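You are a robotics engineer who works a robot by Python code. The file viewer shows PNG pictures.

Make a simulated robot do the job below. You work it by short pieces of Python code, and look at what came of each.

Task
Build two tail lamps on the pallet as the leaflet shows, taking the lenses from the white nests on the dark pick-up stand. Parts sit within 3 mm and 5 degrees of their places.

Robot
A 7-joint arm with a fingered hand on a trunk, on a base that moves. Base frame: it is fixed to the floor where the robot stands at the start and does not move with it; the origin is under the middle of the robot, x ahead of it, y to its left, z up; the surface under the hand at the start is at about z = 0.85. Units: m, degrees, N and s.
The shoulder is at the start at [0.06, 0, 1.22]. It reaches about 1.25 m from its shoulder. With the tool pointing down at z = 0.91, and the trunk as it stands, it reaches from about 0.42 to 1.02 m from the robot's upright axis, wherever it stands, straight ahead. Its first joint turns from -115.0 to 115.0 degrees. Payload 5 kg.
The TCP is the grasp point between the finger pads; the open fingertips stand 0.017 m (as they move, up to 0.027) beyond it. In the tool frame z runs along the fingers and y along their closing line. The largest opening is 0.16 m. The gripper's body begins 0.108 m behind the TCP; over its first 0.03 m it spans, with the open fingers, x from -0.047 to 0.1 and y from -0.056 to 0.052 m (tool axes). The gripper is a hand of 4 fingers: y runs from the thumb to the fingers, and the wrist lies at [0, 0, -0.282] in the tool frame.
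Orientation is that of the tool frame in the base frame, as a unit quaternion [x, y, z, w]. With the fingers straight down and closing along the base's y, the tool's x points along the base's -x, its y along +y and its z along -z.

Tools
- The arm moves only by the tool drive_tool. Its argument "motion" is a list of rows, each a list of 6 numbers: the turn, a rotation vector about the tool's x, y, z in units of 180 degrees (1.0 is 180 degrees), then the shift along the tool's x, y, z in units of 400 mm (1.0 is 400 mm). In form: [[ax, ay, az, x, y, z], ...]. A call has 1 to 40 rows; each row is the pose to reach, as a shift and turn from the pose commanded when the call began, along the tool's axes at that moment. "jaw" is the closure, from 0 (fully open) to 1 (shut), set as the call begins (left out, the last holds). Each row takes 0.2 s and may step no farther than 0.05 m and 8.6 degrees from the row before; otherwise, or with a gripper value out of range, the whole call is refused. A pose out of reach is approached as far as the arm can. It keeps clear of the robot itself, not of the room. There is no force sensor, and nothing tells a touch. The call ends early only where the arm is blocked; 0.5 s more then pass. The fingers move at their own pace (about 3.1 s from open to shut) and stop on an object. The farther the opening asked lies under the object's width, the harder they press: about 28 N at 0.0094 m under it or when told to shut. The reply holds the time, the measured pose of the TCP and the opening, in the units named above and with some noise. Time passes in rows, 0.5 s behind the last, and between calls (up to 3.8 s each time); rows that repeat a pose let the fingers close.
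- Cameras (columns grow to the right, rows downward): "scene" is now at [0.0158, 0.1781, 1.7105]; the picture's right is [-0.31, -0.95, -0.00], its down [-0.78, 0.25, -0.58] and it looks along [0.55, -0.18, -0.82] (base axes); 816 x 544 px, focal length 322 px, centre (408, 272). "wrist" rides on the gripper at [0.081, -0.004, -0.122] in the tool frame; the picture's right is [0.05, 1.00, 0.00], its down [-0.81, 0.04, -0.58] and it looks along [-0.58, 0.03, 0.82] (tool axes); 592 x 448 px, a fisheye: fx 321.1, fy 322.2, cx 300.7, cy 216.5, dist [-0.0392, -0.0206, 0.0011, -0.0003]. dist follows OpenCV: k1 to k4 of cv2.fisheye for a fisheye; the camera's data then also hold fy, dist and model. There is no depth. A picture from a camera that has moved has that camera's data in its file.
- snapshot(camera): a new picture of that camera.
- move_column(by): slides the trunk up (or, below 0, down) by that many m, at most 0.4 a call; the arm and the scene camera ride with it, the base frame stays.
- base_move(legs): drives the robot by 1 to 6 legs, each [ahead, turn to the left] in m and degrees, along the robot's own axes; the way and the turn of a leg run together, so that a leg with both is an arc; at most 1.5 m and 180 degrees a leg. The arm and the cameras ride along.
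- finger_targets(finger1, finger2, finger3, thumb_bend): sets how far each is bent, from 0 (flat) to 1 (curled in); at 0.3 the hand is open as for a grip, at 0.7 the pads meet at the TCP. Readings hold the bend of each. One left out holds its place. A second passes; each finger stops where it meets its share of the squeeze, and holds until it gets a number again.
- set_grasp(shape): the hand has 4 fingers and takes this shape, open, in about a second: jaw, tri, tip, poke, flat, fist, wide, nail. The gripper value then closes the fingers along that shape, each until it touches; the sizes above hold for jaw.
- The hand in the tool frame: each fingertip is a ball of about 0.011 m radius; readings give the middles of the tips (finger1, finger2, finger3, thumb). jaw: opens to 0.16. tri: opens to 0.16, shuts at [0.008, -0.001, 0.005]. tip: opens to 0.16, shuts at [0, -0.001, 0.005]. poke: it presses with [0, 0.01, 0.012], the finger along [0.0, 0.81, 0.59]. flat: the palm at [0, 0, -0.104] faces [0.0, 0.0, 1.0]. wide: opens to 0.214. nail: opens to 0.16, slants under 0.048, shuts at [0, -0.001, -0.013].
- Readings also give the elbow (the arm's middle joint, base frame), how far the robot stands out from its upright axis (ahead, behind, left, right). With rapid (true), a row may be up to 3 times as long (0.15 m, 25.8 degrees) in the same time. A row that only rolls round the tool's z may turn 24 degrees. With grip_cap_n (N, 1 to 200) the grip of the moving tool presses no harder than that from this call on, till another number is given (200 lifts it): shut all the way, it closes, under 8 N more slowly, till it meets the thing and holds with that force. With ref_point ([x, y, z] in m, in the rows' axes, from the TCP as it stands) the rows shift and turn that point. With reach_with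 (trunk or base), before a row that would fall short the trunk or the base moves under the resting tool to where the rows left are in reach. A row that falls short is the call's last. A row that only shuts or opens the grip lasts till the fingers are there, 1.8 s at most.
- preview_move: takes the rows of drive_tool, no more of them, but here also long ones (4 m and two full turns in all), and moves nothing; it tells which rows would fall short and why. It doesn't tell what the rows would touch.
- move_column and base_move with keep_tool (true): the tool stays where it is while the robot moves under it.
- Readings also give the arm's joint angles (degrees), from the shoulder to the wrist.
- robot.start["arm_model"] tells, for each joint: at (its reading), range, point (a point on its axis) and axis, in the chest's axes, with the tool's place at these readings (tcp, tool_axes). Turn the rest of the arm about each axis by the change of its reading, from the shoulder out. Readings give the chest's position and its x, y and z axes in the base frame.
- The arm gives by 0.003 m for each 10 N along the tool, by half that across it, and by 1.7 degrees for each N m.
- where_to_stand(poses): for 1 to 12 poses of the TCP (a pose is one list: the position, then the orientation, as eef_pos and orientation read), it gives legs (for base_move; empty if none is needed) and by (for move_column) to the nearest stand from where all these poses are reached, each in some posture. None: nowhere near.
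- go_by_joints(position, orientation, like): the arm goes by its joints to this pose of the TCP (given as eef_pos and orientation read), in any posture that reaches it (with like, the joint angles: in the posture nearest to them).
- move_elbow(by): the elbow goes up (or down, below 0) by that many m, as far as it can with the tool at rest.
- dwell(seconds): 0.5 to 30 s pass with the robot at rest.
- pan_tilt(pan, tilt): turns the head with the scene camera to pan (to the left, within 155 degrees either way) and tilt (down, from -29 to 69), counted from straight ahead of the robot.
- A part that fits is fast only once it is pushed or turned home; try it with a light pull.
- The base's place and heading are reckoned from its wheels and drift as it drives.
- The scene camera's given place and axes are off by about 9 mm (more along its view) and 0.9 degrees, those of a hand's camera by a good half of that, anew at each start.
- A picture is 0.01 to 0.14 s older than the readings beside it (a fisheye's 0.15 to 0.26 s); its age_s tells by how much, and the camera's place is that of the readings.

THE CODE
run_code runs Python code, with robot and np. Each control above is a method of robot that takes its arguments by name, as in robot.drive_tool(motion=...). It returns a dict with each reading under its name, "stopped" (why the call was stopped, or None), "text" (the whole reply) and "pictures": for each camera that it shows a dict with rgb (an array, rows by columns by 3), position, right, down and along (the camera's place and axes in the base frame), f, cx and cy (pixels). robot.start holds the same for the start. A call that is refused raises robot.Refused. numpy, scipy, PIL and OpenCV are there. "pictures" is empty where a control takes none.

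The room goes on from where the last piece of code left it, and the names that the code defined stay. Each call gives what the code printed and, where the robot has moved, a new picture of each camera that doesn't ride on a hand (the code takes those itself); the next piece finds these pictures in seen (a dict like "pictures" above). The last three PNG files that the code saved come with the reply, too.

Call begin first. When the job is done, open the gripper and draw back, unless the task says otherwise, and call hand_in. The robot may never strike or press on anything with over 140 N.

Request:
begin()

```text
The code runs in /workdir/runs/start0.
time_s: 0.0
eef_pos: [0.3046, -0.5287, 1.1477]
orientation: [-0.001, 1.0, 0.0, 0.001]
width: 0.1601
shape: jaw
bend: [0.3, 0.3, 0.3, 0.3]
fingertips: [[0.0298, 0.0897, 0.0072], [-0.0003, 0.0905, 0.007], [-0.0299, 0.0903, 0.0074], [0.0, -0.0916, 0.0042]]
joint angles: [89.5, 20.0, 29.4, 110.5, -12.1, 52.5, -144.2]
elbow: [0.0794, -0.2067, 1.6765]
trunk travel left (down, up): [-0.575, 0.415]
robot x, y, heading: [-0.0011, -0.0006, -0.2]
stands out: [0.371, 0.31, 0.35, 0.637]
chest position: [0.0002, 0.0007, 1.2201]
chest axes: [[1.0, 0.0, 0.0], [0.0, 1.0, 0.0001], [0.0, -0.0001, 1.0]]
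head pan, tilt: [-18.1, 54.7]
at 0 s; pictures: scene
```

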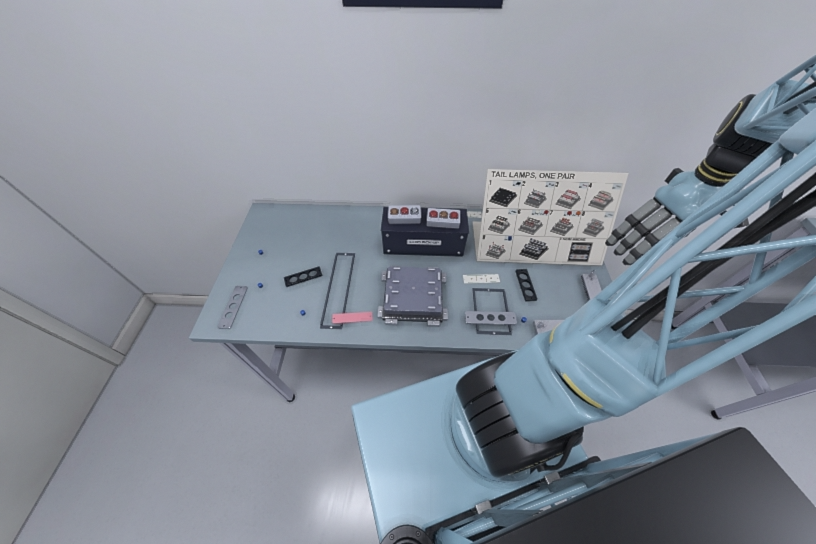

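```python
from PIL import Image
import cv2, json
s=robot.start
for k,v in s.items():
    if k not in('pictures',): print(k, v)
p=s['pictures']['scene']
print({k:v for k,v in p.items() if k!='rgb'})
im=Image.fromarray(p['rgb'])
im.crop((180,150,650,370)).resize((1880,880),Image.LANCZOS).save('a.png')
w=robot.snapshot(camera='wrist')
print({k:v for k,v in w['pictures']['wrist'].items() if k!='rgb'})
Image.fromarray(w['pictures']['wrist']['rgb']).save('w.png')
```

```text
stopped None
text time_s: 0.0
eef_pos: [0.3046, -0.5287, 1.1477]
orientation: [-0.001, 1.0, 0.0, 0.001]
width: 0.1601
shape: jaw
bend: [0.3, 0.3, 0.3, 0.3]
fingertips: [[0.0298, 0.0897, 0.0072], [-0.0003, 0.0905, 0.007], [-0.0299, 0.0903, 0.0074], [0.0, -0.0916, 0.0042]]
joint angles: [89.5, 20.0, 29.4, 110.5, -12.1, 52.5, -144.2]
elbow: [0.0794, -0.2067, 1.6765]
trunk travel left (down, up): [-0.575, 0.415]
robot x, y, heading: [-0.0011, -0.0006, -0.2]
stands out: [0.371, 0.31, 0.35, 0.637]
chest position: [0.0002, 0.0007, 1.2201]
chest axes: [[1.0, 0.0, 0.0], [0.0, 1.0, 0.0001], [0.0, -0.0001, 1.0]]
head pan, tilt: [-18.1, 54.7]
time_s 0.0
eef_pos [0.3046, -0.5287, 1.1477]
orientation [-0.001, 1.0, 0.0, 0.001]
width 0.1601
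shape jaw
bend [0.3, 0.3, 0.3, 0.3]
fingertips [[0.0298, 0.0897, 0.0072], [-0.0003, 0.0905, 0.007], [-0.0299, 0.0903, 0.0074], [0.0, -0.0916, 0.0042]]
joint angles [89.5, 20.0, 29.4, 110.5, -12.1, 52.5, -144.2]
elbow [0.0794, -0.2067, 1.6765]
trunk travel left (down, up) [-0.575, 0.415]
robot x, y, heading [-0.0011, -0.0006, -0.2]
stands out [0.371, 0.31, 0.35, 0.637]
chest position [0.0002, 0.0007, 1.2201]
chest axes [[1.0, 0.0, 0.0], [0.0, 1.0, 0.0001], [0.0, -0.0001, 1.0]]
head pan, tilt [-18.1, 54.7]
arm_model {'at': [89.5, 19.98, 29.35, 110.5, -12.12, 52.54, -144.2], 'range': [[-112.0, 112.0], [-18.0, 155.0], [-147.0, 147.0], [2.0, 147.0], [-164.0, 164.0], [-115.0, 115.0], [-172.0, 172.0]], 'point': [[0.06, 0.0001, -0.0999], [0.06, 0.0002, 0.0001], [0.0604, -0.051, 0.1408], [0.0829, -0.2055, 0.4564], [0.1591, -0.3266, 0.4003], [0.3048, -0.5283, 0.2097], [0.3048, -0.5282, 0.1397]], 'axis': [[0.0, -0.0001, -1.0], [1.0, 0.0088, 0.0], [0.003, -0.3415, 0.9399], [0.8675, 0.4683, 0.1674], [0.4648, -0.6436, -0.608], [0.811, 0.585, 0.0008], [0.0007, 0.0003, -1.0]], 'slides': [False, False, False, False, False, False, False], 'tcp': [0.305, -0.5282, -0.072], 'tool_axes': [[-1.0, -0.0001, -0.0007], [-0.0001, 1.0, 0.0003], [0.0007, 0.0003, -1.0]]}
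{'position': array([0.0158, 0.1781, 1.7105]), 'right': array([-3.113e-01, -9.503e-01, -1.000e-04]), 'down': array([-0.7761,  0.2543, -0.5771]), 'along': array([ 0.5485, -0.1796, -0.8167]), 'f': 321.8, 'cx': 408.0, 'cy': 272.0, 'age_s': 0.029}
{'position': array([ 0.2234, -0.5334,  1.2705]), 'right': array([-5.170e-02,  9.987e-01,  8.000e-04]), 'down': array([0.815 , 0.0418, 0.578 ]), 'along': array([ 0.5772,  0.0305, -0.8161]), 'f': 321.1, 'cx': 300.7, 'cy': 216.5, 'fy': 322.2, 'dist': array([-0.0392, -0.0206,  0.0011, -0.0003]), 'model': 'fisheye', 'age_s': 0.191}
at 0 s; pictures: a.png, w.png
```

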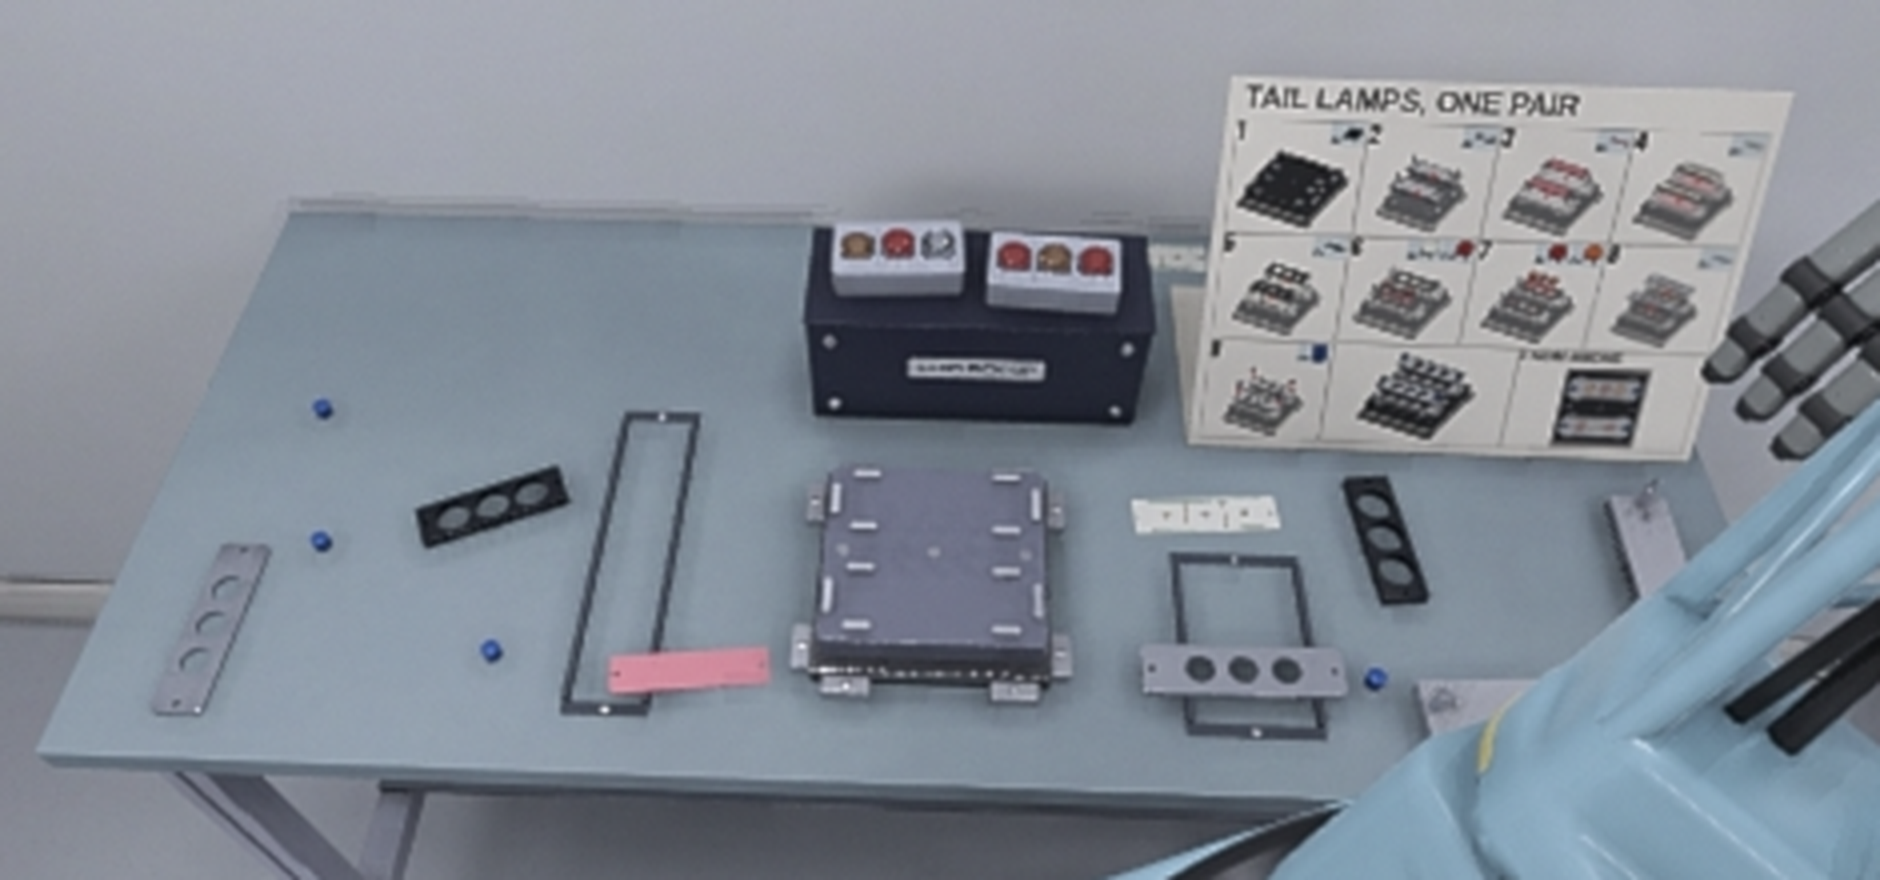

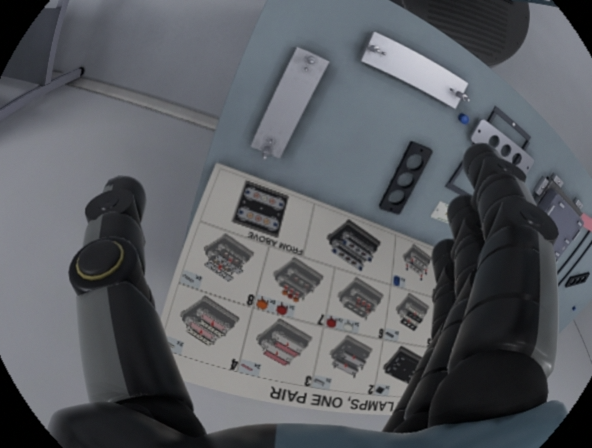

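```python
from scipy.spatial.transform import Rotation as Rot, Slerp
import pickle, os, time
def ray(p,u,v):
    if p.get('model')=='fisheye':
        K=np.array([[p['f'],0,p['cx']],[0,p['fy'],p['cy']],[0,0,1.]])
        xd=(u-p['cx'])/p['f']; yd=(v-p['cy'])/p['fy']
        td=np.hypot(xd,yd); k=p['dist']; t=td
        for i in range(20):
            f=t*(1+k[0]*t**2+k[1]*t**4+k[2]*t**6+k[3]*t**8)-td
            t-=f/(1+3*k[0]*t**2+5*k[1]*t**4+7*k[2]*t**6+9*k[3]*t**8)
        s=np.sin(t)/max(td,1e-9)
        d=np.array([xd*s,yd*s,np.cos(t)])
    else:
        d=np.array([(u-p['cx'])/p['f'],(v-p['cy'])/p['f'],1.]); d/=np.linalg.norm(d)
    R=camR(p)
    return R@d
def camR(p):
    R=np.array([p['right'],p['down'],p['along']],float).T
    U,S,Vt=np.linalg.svd(R); return U@Vt
def onz(p,u,v,z):
    d=ray(p,u,v); o=np.array(p['position']); return o+d*(z-o[2])/d[2]
def proj(p,X):
    X=np.asarray(X,float); c=(X-np.array(p['position']))@camR(p)
    x,y,z=c[...,0],c[...,1],c[...,2]
    if p.get('model')=='fisheye':
        r=np.hypot(x,y); t=np.arctan2(r,z); k=p['dist']
        td=t*(1+k[0]*t**2+k[1]*t**4+k[2]*t**6+k[3]*t**8); s=td/np.maximum(r,1e-12)
        return np.stack([p['cx']+p['f']*x*s,p['cy']+p['fy']*y*s],-1)
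    return np.stack([p['cx']+p['f']*x/z,p['cy']+p['f']*y/z],-1)
p0=robot.start['pictures']['scene']
for n,(u,v) in dict(tabFL=(190,338),tabBL=(252,202),pallet=(413,290),leafBL=(477,261),leafBR=(603,265),standFL=(383,254),standFR=(464,256),coverL=(233,307),blackL=(303,277),pink=(352,317),led=(481,279),blackR=(526,285),coverR=(490,318),hous=(592,280),tabF=(500,353)).items():
    print(n,onz(p0,u,v,0.85).round(3))
pw=w['pictures']['wrist']
for n,(u,v) in dict(h1=(290,100),h2=(415,68),blackR=(406,177),leafBR=(217,164)).items():
    print(n,onz(pw,u,v,0.85).round(3))
```

```text
tabFL [0.568 0.653 0.85 ]
tabBL [1.097 0.459 0.85 ]
pallet [ 0.523 -0.004  0.85 ]
leafBL [ 0.565 -0.245  0.85 ]
leafBR [ 0.419 -0.636  0.85 ]
standFL [0.692 0.046 0.85 ]
standFR [ 0.598 -0.212  0.85 ]
coverL [0.636 0.535 0.85 ]
blackL [0.681 0.318 0.85 ]
pink [0.49  0.199 0.85 ]
led [ 0.494 -0.226  0.85 ]
blackR [ 0.429 -0.352  0.85 ]
coverR [ 0.359 -0.191  0.85 ]
hous [ 0.379 -0.564  0.85 ]
tabF [ 0.252 -0.168  0.85 ]
h1 [ 0.332 -0.542  0.85 ]
h2 [ 0.269 -0.377  0.85 ]
blackR [ 0.438 -0.359  0.85 ]
leafBR [ 0.432 -0.647  0.85 ]
at 0 s; pictures: none, as the robot has not moved
```

```python
for z in (1.0,1.03,1.06,1.09,1.12):
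    a=onz(p0,487,169,z); b=onz(p0,628,173,z); print(z,a.round(3),b.round(3),np.linalg.norm(a-b).round(3))
a=onz(p0,477,261,.85); b=onz(p0,603,265,.85); print(np.linalg.norm(a-b), np.degrees(np.arctan2((a-b)[1],(a-b)[0]))-90)
for z in (0.93,0.95,0.97,1.0):
    a=onz(p0,381,231,z); b=onz(p0,468,233,z); print('stand',z,a.round(3),b.round(3),np.linalg.norm(a-b).round(3))
ST={'r':robot.start}
def upd(r):
    ST['r']=r; return r
def pose():
    r=ST['r']; return np.array(r['eef_pos'],float), Rot.from_quat(r['orientation'])
def Rdown(yaw,tilt=0):
    # yaw 0: tool x along base -x, y along +y. tilt>0: fingers swing toward tool -x (ahead)
    return Rot.from_euler('z',yaw,degrees=True)*Rot.from_quat([0,1,0,0])*Rot.from_euler('y',-tilt,degrees=True)
def rows_to(P0,R0,way,step=0.04,astep=7.5):
    rows=[]; Pa,Ra=P0,R0
    for (Pb,Rb) in way:
        Pb=np.array(Pb,float); rv=(Ra.inv()*Rb).as_rotvec()
        n=max(1,int(np.ceil(np.linalg.norm(Pb-Pa)/step-1e-9)),int(np.ceil(np.degrees(np.linalg.norm(rv))/astep-1e-9)))
        for i in range(1,n+1):
            P=Pa+(Pb-Pa)*i/n; R=Ra*Rot.from_rotvec(rv*i/n)
            rows.append(list((R0.inv()*R).as_rotvec()/np.pi)+list(R0.inv().apply(P-P0)/0.4))
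        Pa,Ra=Pb,Rb
    return [[float(x) for x in r] for r in rows]
def brief(r):
    print('t',r['time_s'],'pos',r['eef_pos'],'q',r['orientation'],'w',r['width'],'stop',r['stopped'],'J',r['joint angles'])
def prev(P,R):
    P0,R0=pose()
    r=robot.preview_move(motion=rows_to(P0,R0,[(P,R)],0.08,15)); print(r['text'])
print(Rdown(0,30).as_matrix())
```

```text
1.0 [ 0.826 -0.378  1.   ] [ 0.654 -0.831  1.   ] 0.484
1.03 [ 0.792 -0.354  1.03 ] [ 0.627 -0.788  1.03 ] 0.464
1.06 [ 0.757 -0.331  1.06 ] [ 0.6   -0.745  1.06 ] 0.444
1.09 [ 0.723 -0.307  1.09 ] [ 0.573 -0.703  1.09 ] 0.423
1.12 [ 0.689 -0.284  1.12 ] [ 0.546 -0.66   1.12 ] 0.403
0.4172307191979645 -20.434773442723326
stand 0.93 [0.723 0.039 0.93 ] [ 0.627 -0.227  0.93 ] 0.283
stand 0.95 [0.705 0.043 0.95 ] [ 0.611 -0.217  0.95 ] 0.276
stand 0.97 [0.687 0.046 0.97 ] [ 0.595 -0.206  0.97 ] 0.269
stand 1.0 [0.66  0.052 1.   ] [ 0.572 -0.191  1.   ] 0.258
[[-0.8660254  0.         0.5      ]
 [ 0.         1.         0.       ]
 [-0.5        0.        -0.8660254]]
at 0 s; pictures: none, as the robot has not moved
```

```python
YAW=-20.4
CAM=np.array([0.081,-0.004,-0.122])
def go(P,R=None,step=0.04,astep=7.5,hold=0,via=(),**kw):
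    P0,R0=pose()
    if R is None: R=R0
    rows=rows_to(P0,R0,list(via)+[(P,R)],step,astep)
    rows+= [rows[-1]]*hold
    assert len(rows)<=40, len(rows)
    r=upd(robot.drive_tool(motion=rows,**kw))
    e=np.array(r['eef_pos'])-np.array(P); ea=np.degrees((R.inv()*Rot.from_quat(r['orientation'])).magnitude())
    if r['stopped'] or np.linalg.norm(e)>0.003 or ea>1.5: print('!!',r['stopped'],'err',e.round(4),round(ea,2))
    return r
PICS={}
def snap(name,cam='wrist',wait=True):
    if wait: upd(robot.dwell(seconds=0.5))
    r=robot.snapshot(camera=cam); p=dict(r['pictures'][cam])
    p['eef_pos']=r.get('eef_pos',ST['r']['eef_pos']); p['orientation']=r.get('orientation',ST['r']['orientation'])
    PICS[name]=p; return p
def show(p,fn,box=None,k=2,rot=True):
    im=Image.fromarray(p['rgb'] if isinstance(p,dict) else p)
    if box: im=im.crop(box)
    im=im.resize((int(im.width*k),int(im.height*k)),Image.LANCZOS)
    if rot: im=im.rotate(180)
    im.save(fn)
xt=np.array([np.cos(np.radians(YAW)),np.sin(np.radians(YAW)),0]); yt=np.array([-xt[1],xt[0],0]); zt=np.array([0,0,1.])
LC=np.array([0.565,-0.468,0.975]); LN=-0.848*xt+0.53*zt; LU=0.53*xt+0.848*zt
R=Rdown(YAW,20)
P=LC+0.28*LN-R.apply(CAM)
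print(P); prev(P,R)
```

```text
[ 0.45429682 -0.4225622   1.03646113]
every row is in reach
fingertips at the last pose, as now bent (base frame): [[0.462, -0.329, 1.02], [0.489, -0.339, 1.03], [0.515, -0.349, 1.04], [0.424, -0.509, 1.033]]
at 0 s; pictures: scene
```

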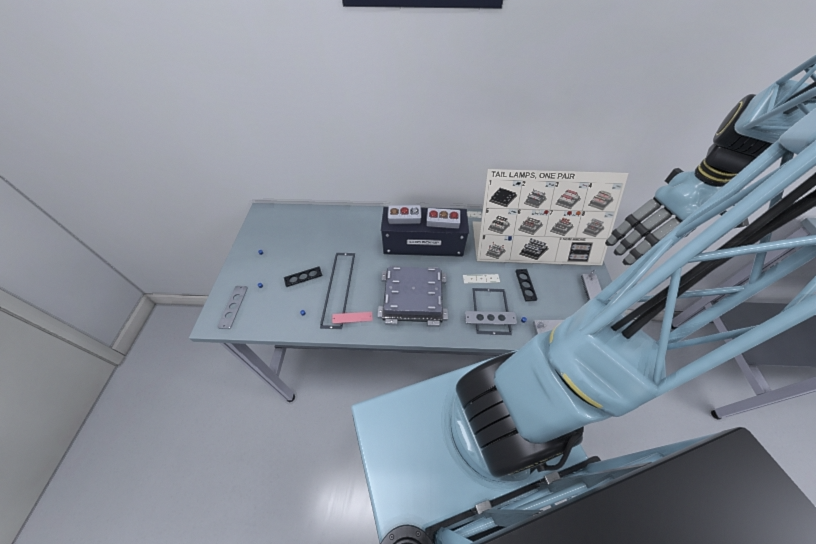

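```python
r=go(P,R); brief(r)
p=snap('leaf0'); show(p,'w.png',k=3)
```

```text
!! None err [0.0035 0.0009 0.001 ] 0.63
t 1.7 pos [0.4578, -0.4217, 1.0375] q [0.175, 0.97, -0.033, 0.166] w 0.1601 stop None J [75.4, 22.8, 27.7, 127.6, -3.2, 14.9, -117.6]
at 2 s; pictures: scene, w.png
```

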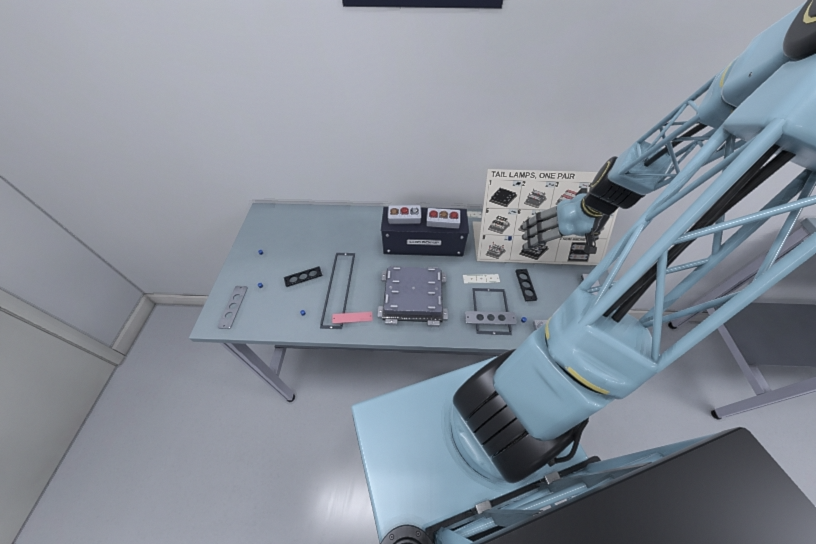

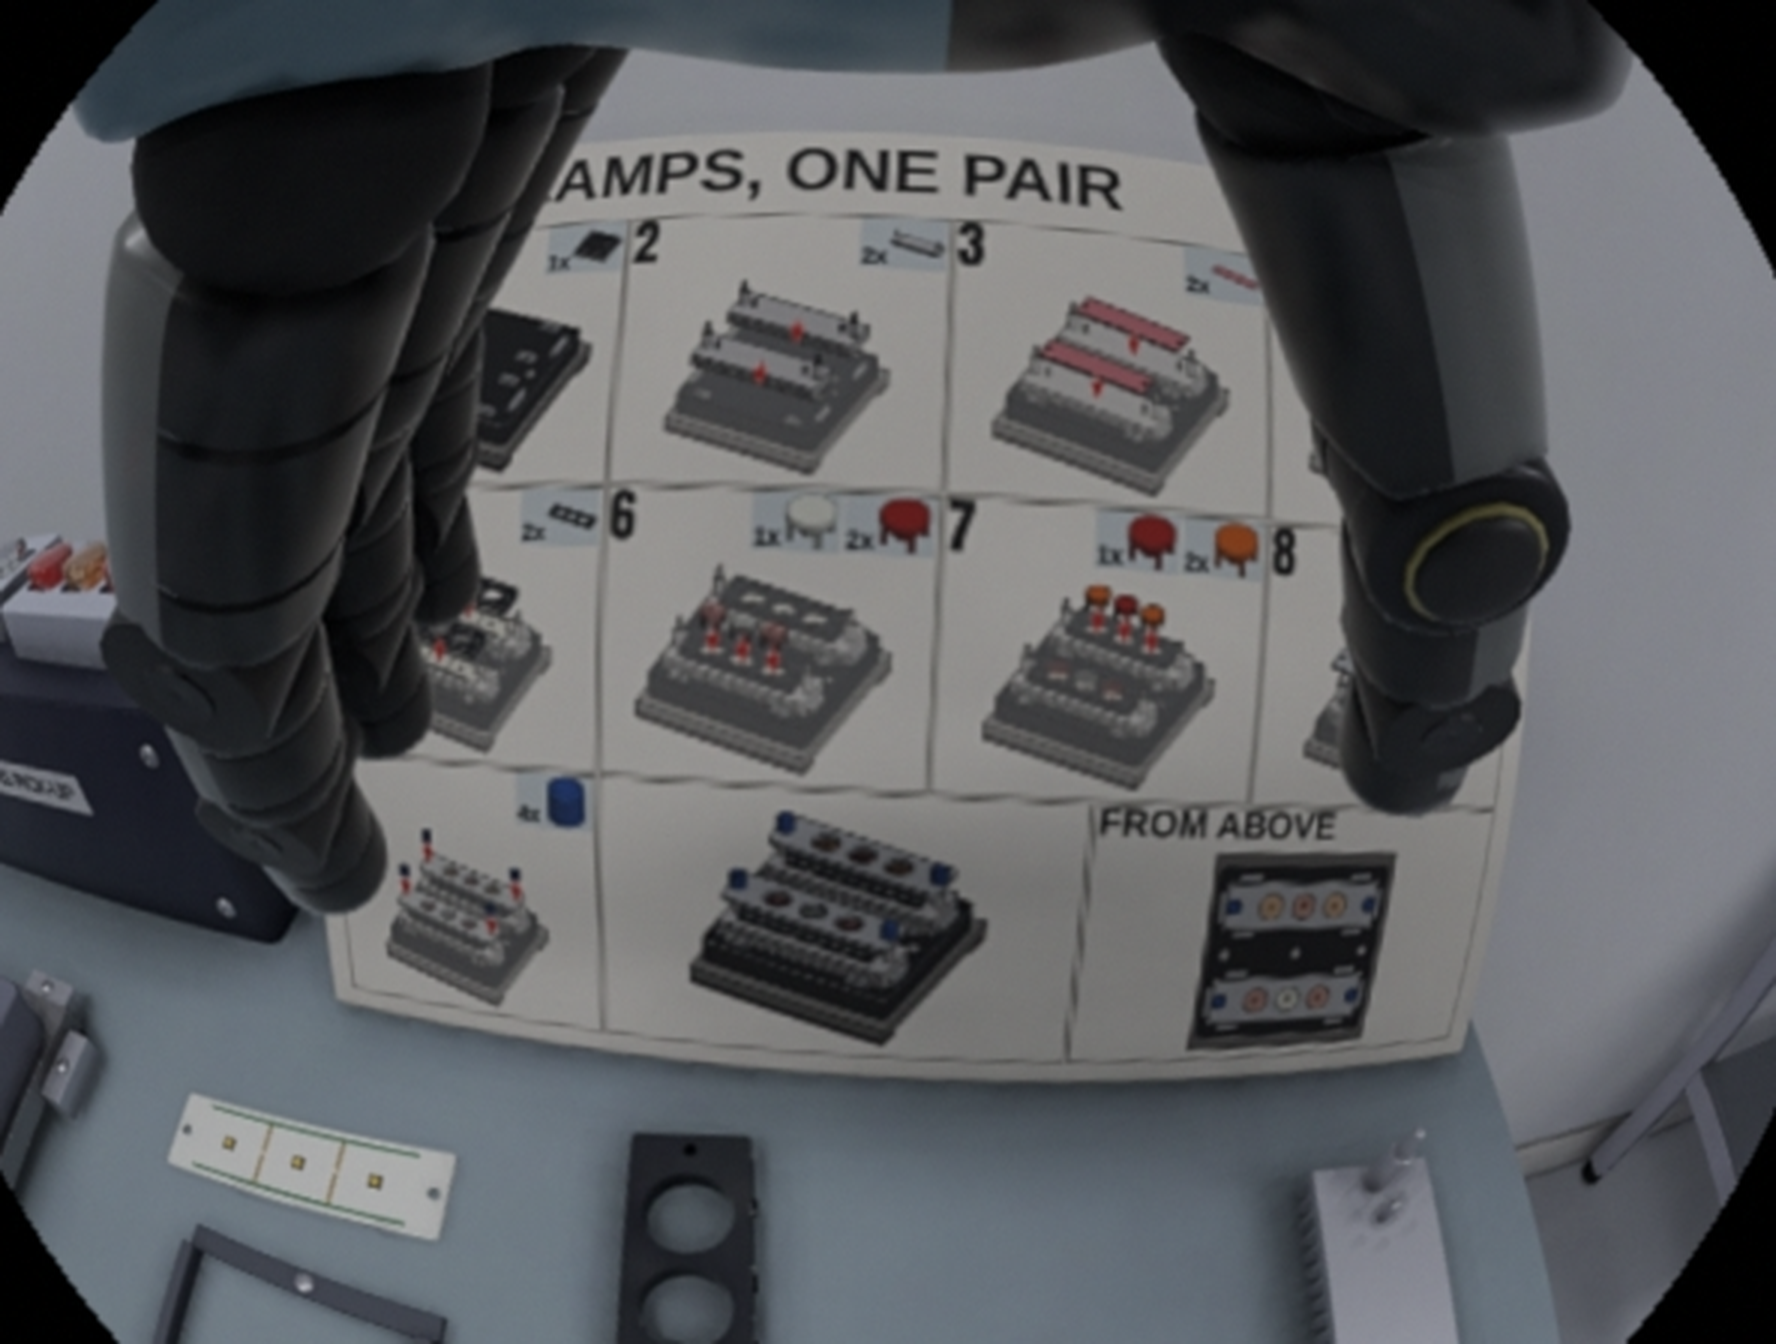

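```python
def leafview(name,a,b,d=0.225,tilt=20):
    R=Rdown(YAW,tilt)
    P=LC+a*yt+b*LU+d*LN-R.apply(CAM)
    r=go(P,R); return snap(name)
def rect(p,O,ex,ey,W,H,ppm):
    # image right=ex, image down=ey, O = centre
    xs=(np.arange(int(W*ppm))-W*ppm/2+.5)/ppm; ys=(np.arange(int(H*ppm))-H*ppm/2+.5)/ppm
    X=O[None,None,:]+xs[None,:,None]*ex+ys[:,None,None]*ey
    uv=proj(p,X).astype(np.float32)
    return cv2.remap(p['rgb'],uv[...,0],uv[...,1],cv2.INTER_CUBIC)
def gain(im,g=1.5): return np.clip(im.astype(float)*g,0,255).astype(np.uint8)
for i,a in enumerate((0.12,0.0,-0.12)):
    p=leafview('leafT%d'%i,a,0.045)
    Image.fromarray(gain(rect(p,LC+a*yt+0.01*LU,-yt,-LU,0.26,0.3,5000))).save('l%d.png'%i)
brief(ST['r'])
```

```text
!! None err [-0.0016 -0.0025 -0.0018] 0.14
t 7.2 pos [0.4769, -0.5619, 1.0437] q [0.174, 0.969, -0.032, 0.172] w 0.1601 stop None J [79.1, 32.8, 26.6, 109.2, -4.5, 24.6, -124.0]
at 7 s; pictures: scene, l0.png, l1.png, l2.png
```

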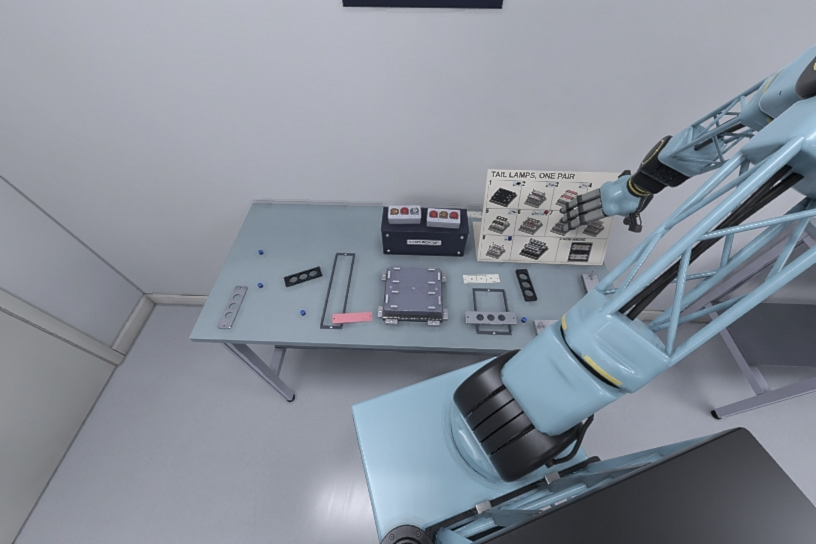

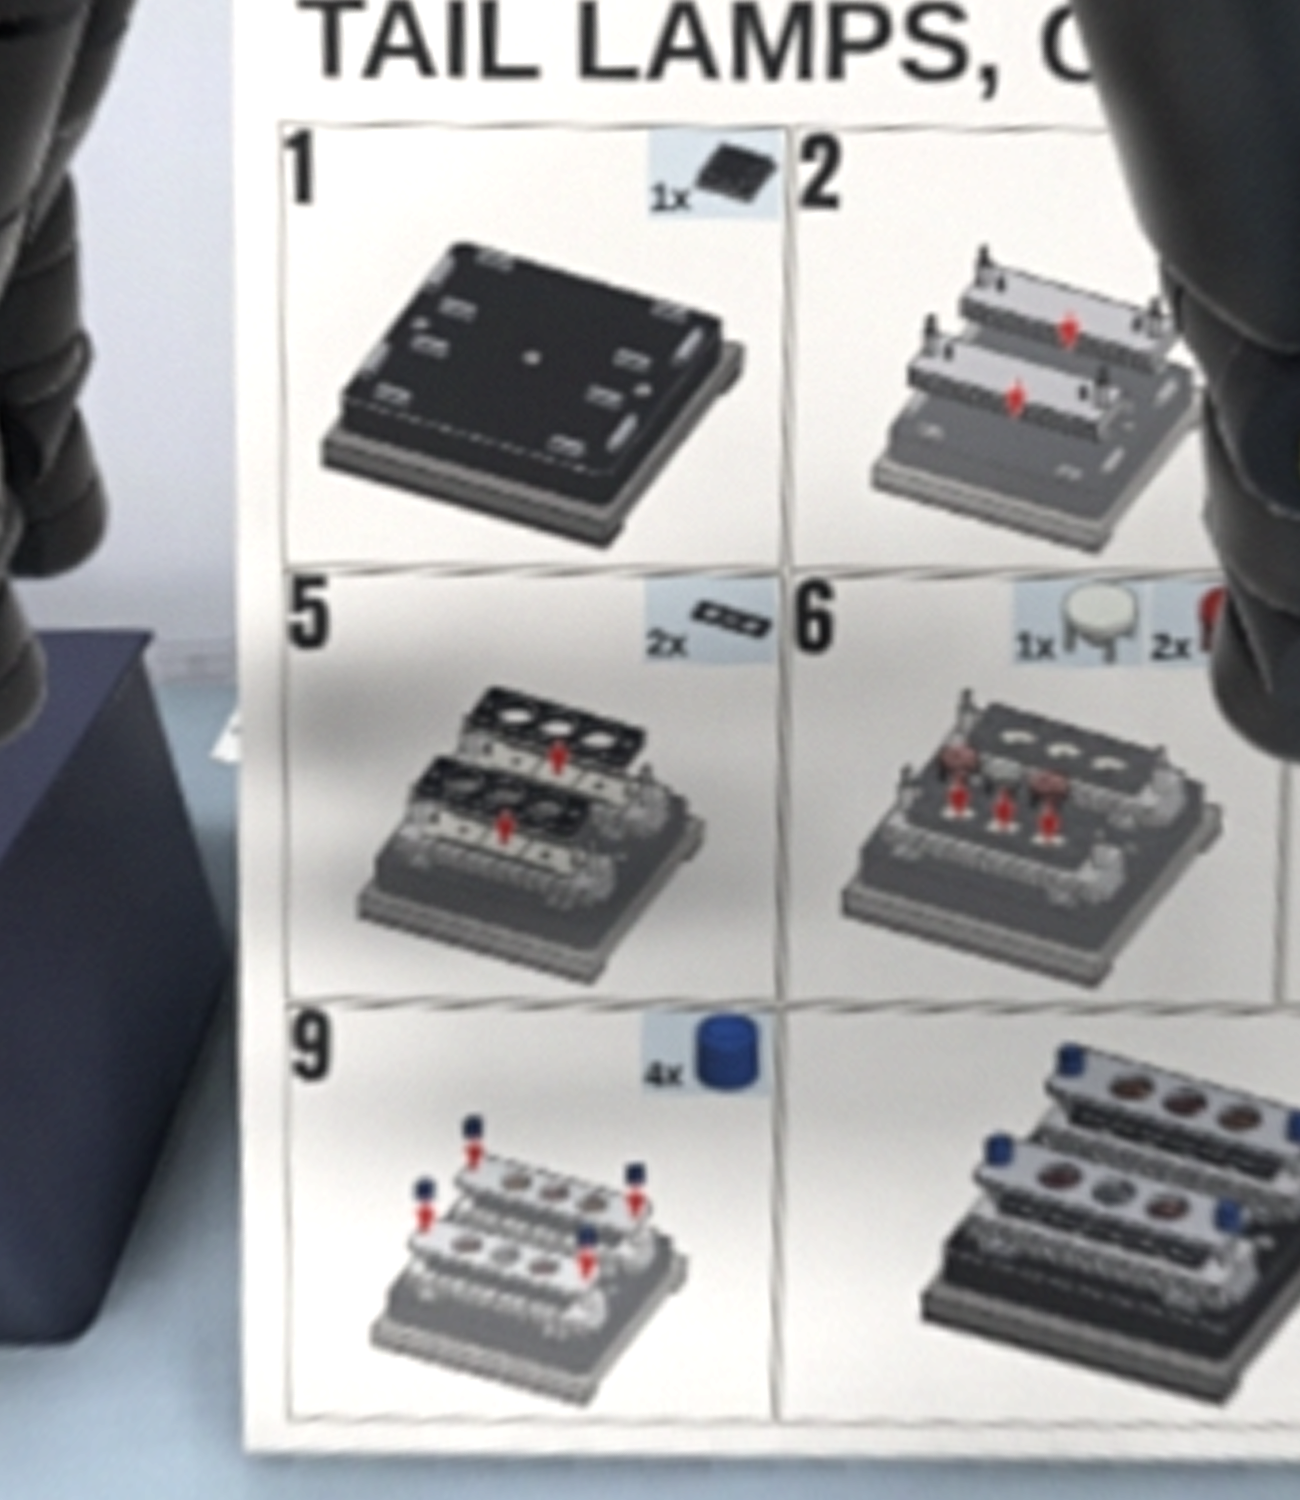

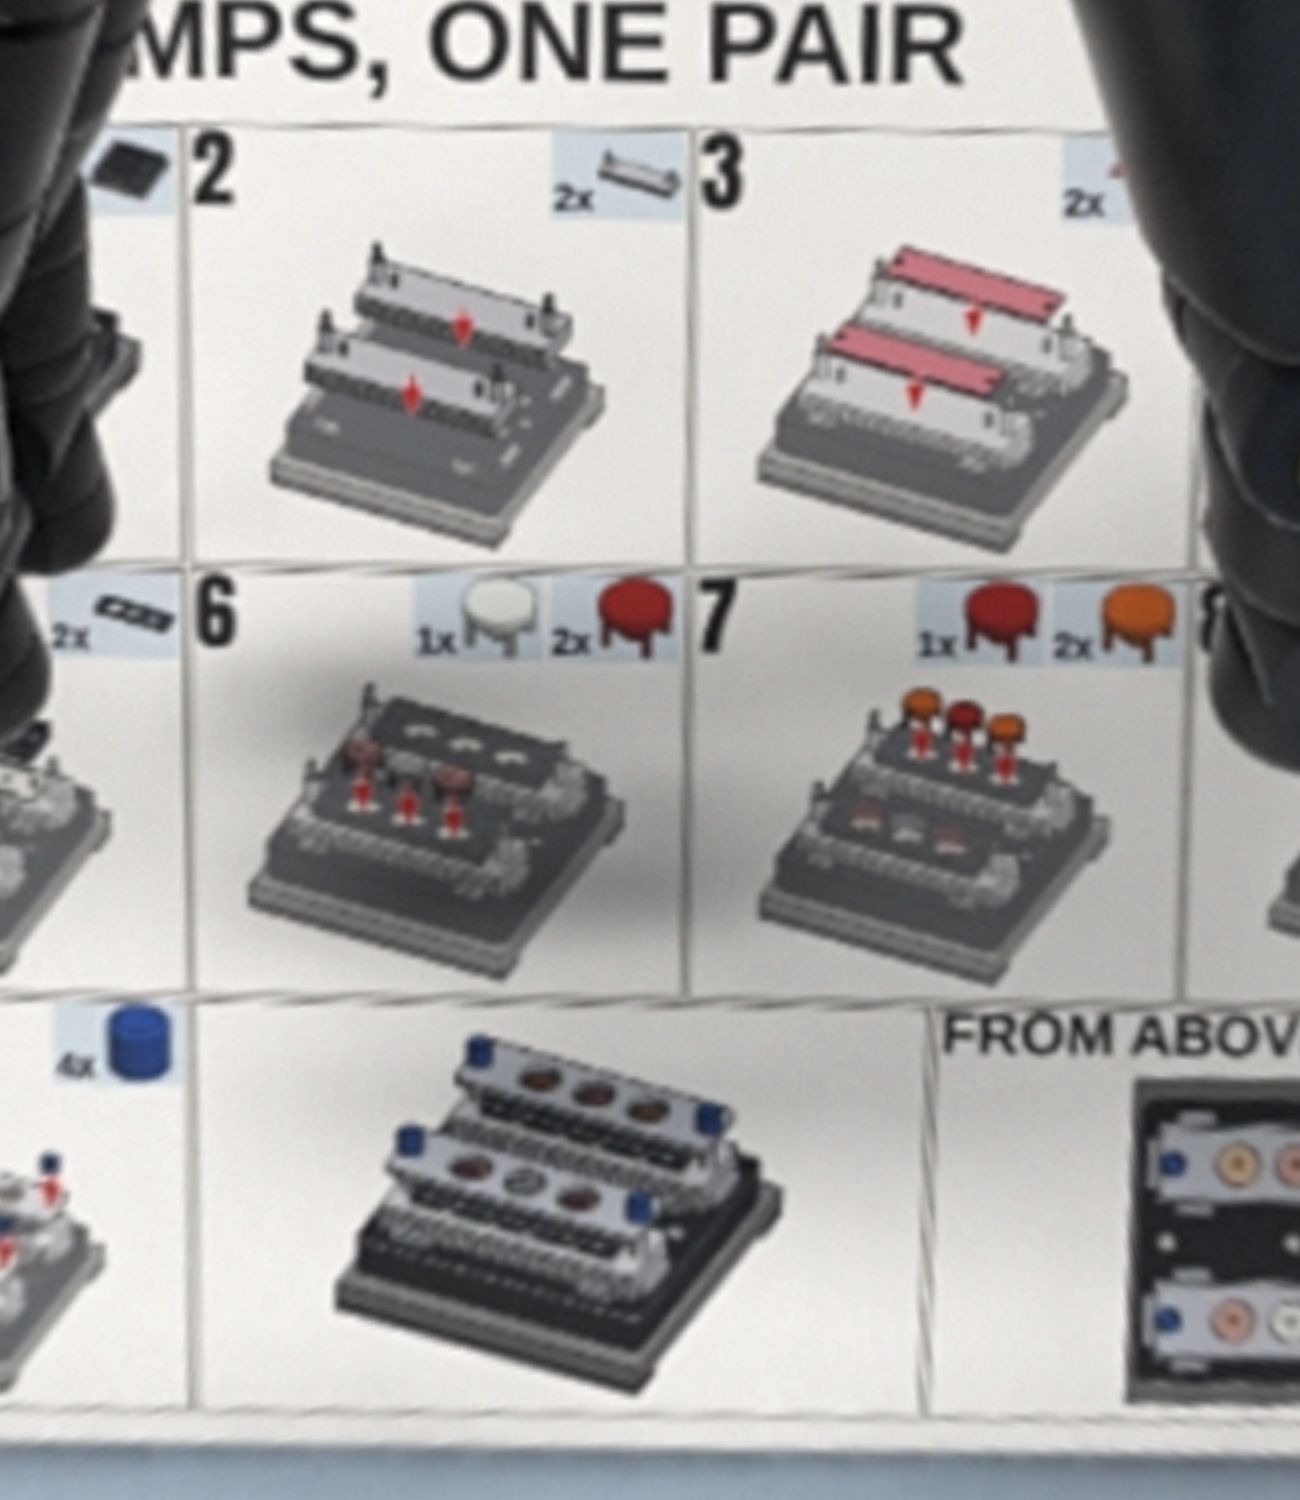

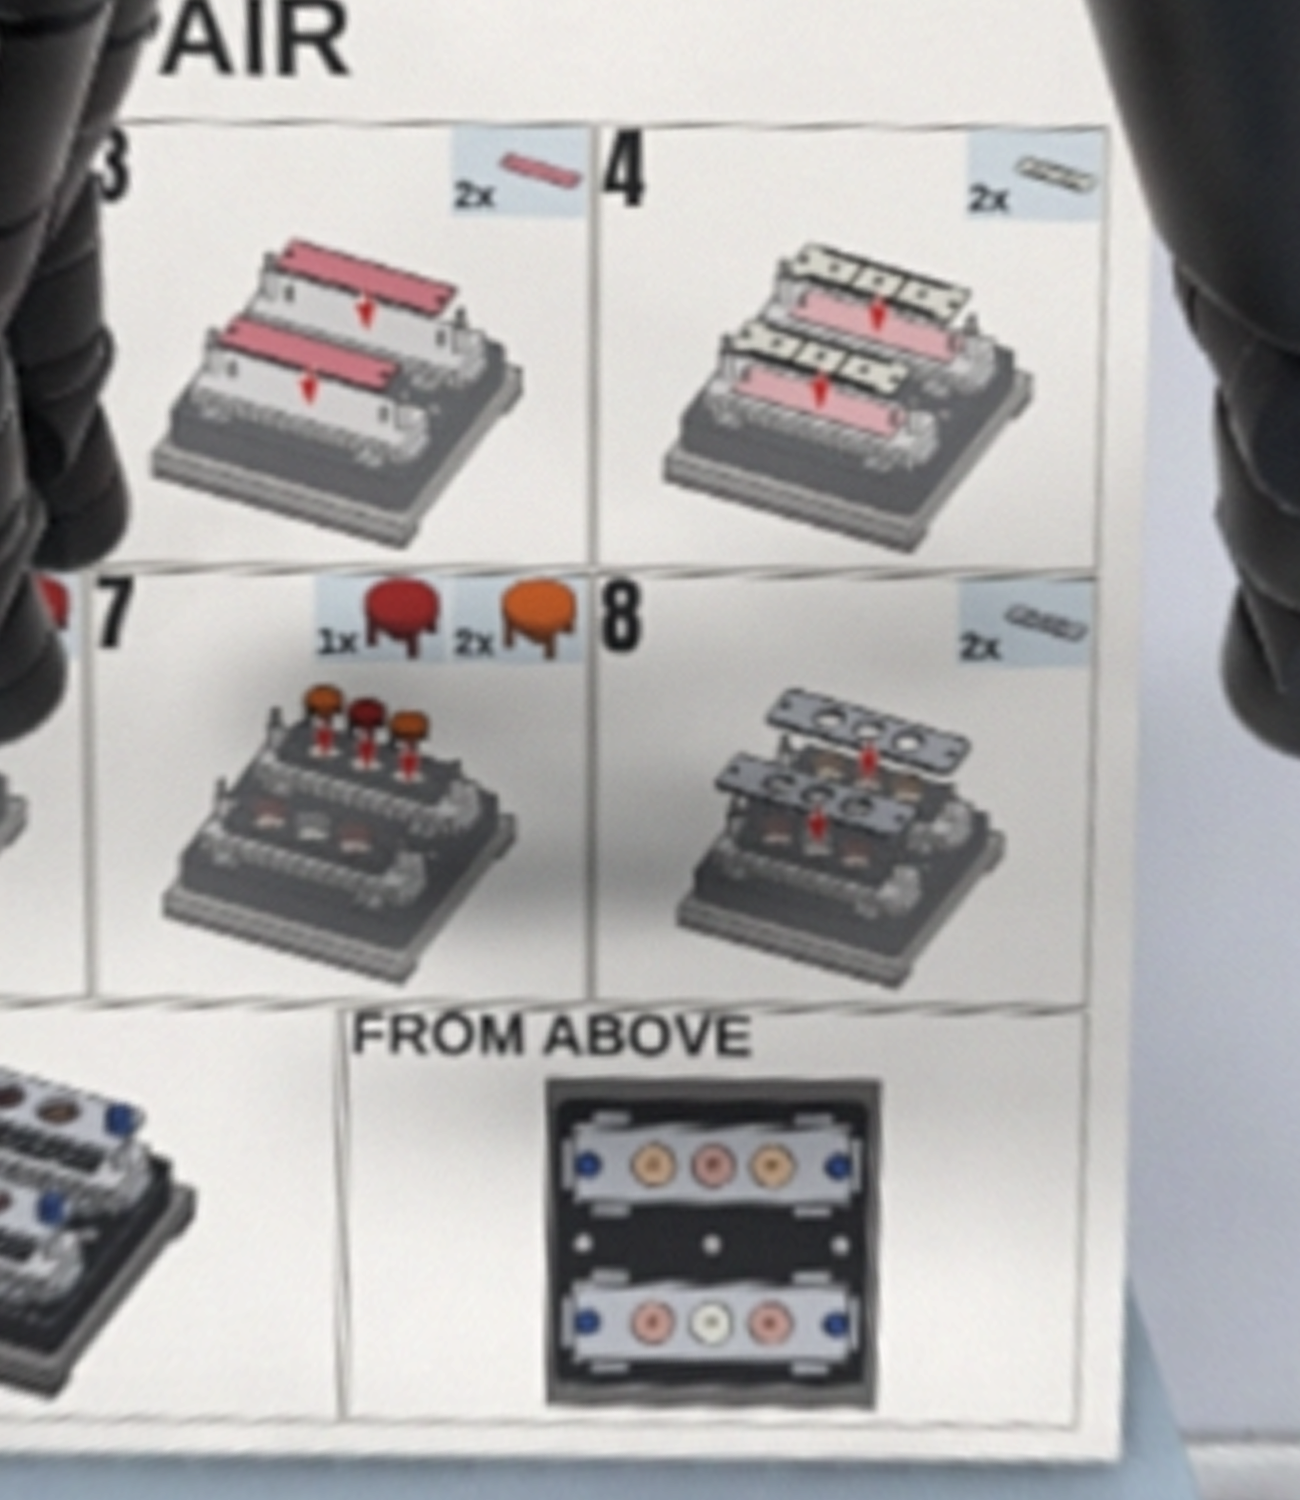

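```python
def T(a,b,z): return a*xt+b*yt+z*zt
def toT(X): X=np.asarray(X); return np.array([X@xt,X@yt,X[...,2]]).T
print(toT(LC), toT(pose()[0]))
R=Rdown(YAW,0)
go(T(0.56,-0.33,1.2),R)
p=snap('s0')
def top(p,a,b,z,W,H,ppm,fn=None,g=1.0,grid=None):
    im=gain(rect(p,T(a,b,z),-yt,-xt,W,H,ppm),g).copy()
    if grid:
        for aa in np.arange(np.ceil((a-H/2)/grid),np.floor((a+H/2)/grid)+1)*grid:
            y=int(round((a-aa+H/2)*ppm)); cv2.line(im,(0,y),(14,y),(255,255,0),1); cv2.putText(im,'%.0f'%(aa*1000),(16,y+4),0,0.45,(255,255,0),1)
        for bb in np.arange(np.ceil((b-W/2)/grid),np.floor((b+W/2)/grid)+1)*grid:
            x=int(round((b-bb+W/2)*ppm)); cv2.line(im,(x,0),(x,14),(255,255,0),1); cv2.putText(im,'%.0f'%(bb*1000),(x-14,28),0,0.45,(255,255,0),1)
    if fn: Image.fromarray(im).save(fn)
    return im
show(p,'a.png',k=2.5)
go(T(0.58,-0.05,1.2),R); p=snap('s1'); show(p,'b.png',k=2.5)
go(T(0.58,0.2,1.2),R); p=snap('s2'); show(p,'c.png',k=2.5); brief(ST['r'])
```

```text
[ 0.69269604 -0.24170476  0.975     ] [ 0.64285241 -0.36042474  1.0437    ]
t 13.9 pos [0.6134, -0.0137, 1.1992] q [0.176, 0.984, 0.001, 0.003] w 0.1601 stop None J [34.7, 14.5, 38.4, 111.7, -10.6, 56.9, -61.1]
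at 14 s; pictures: scene, a.png, b.png, c.png
```

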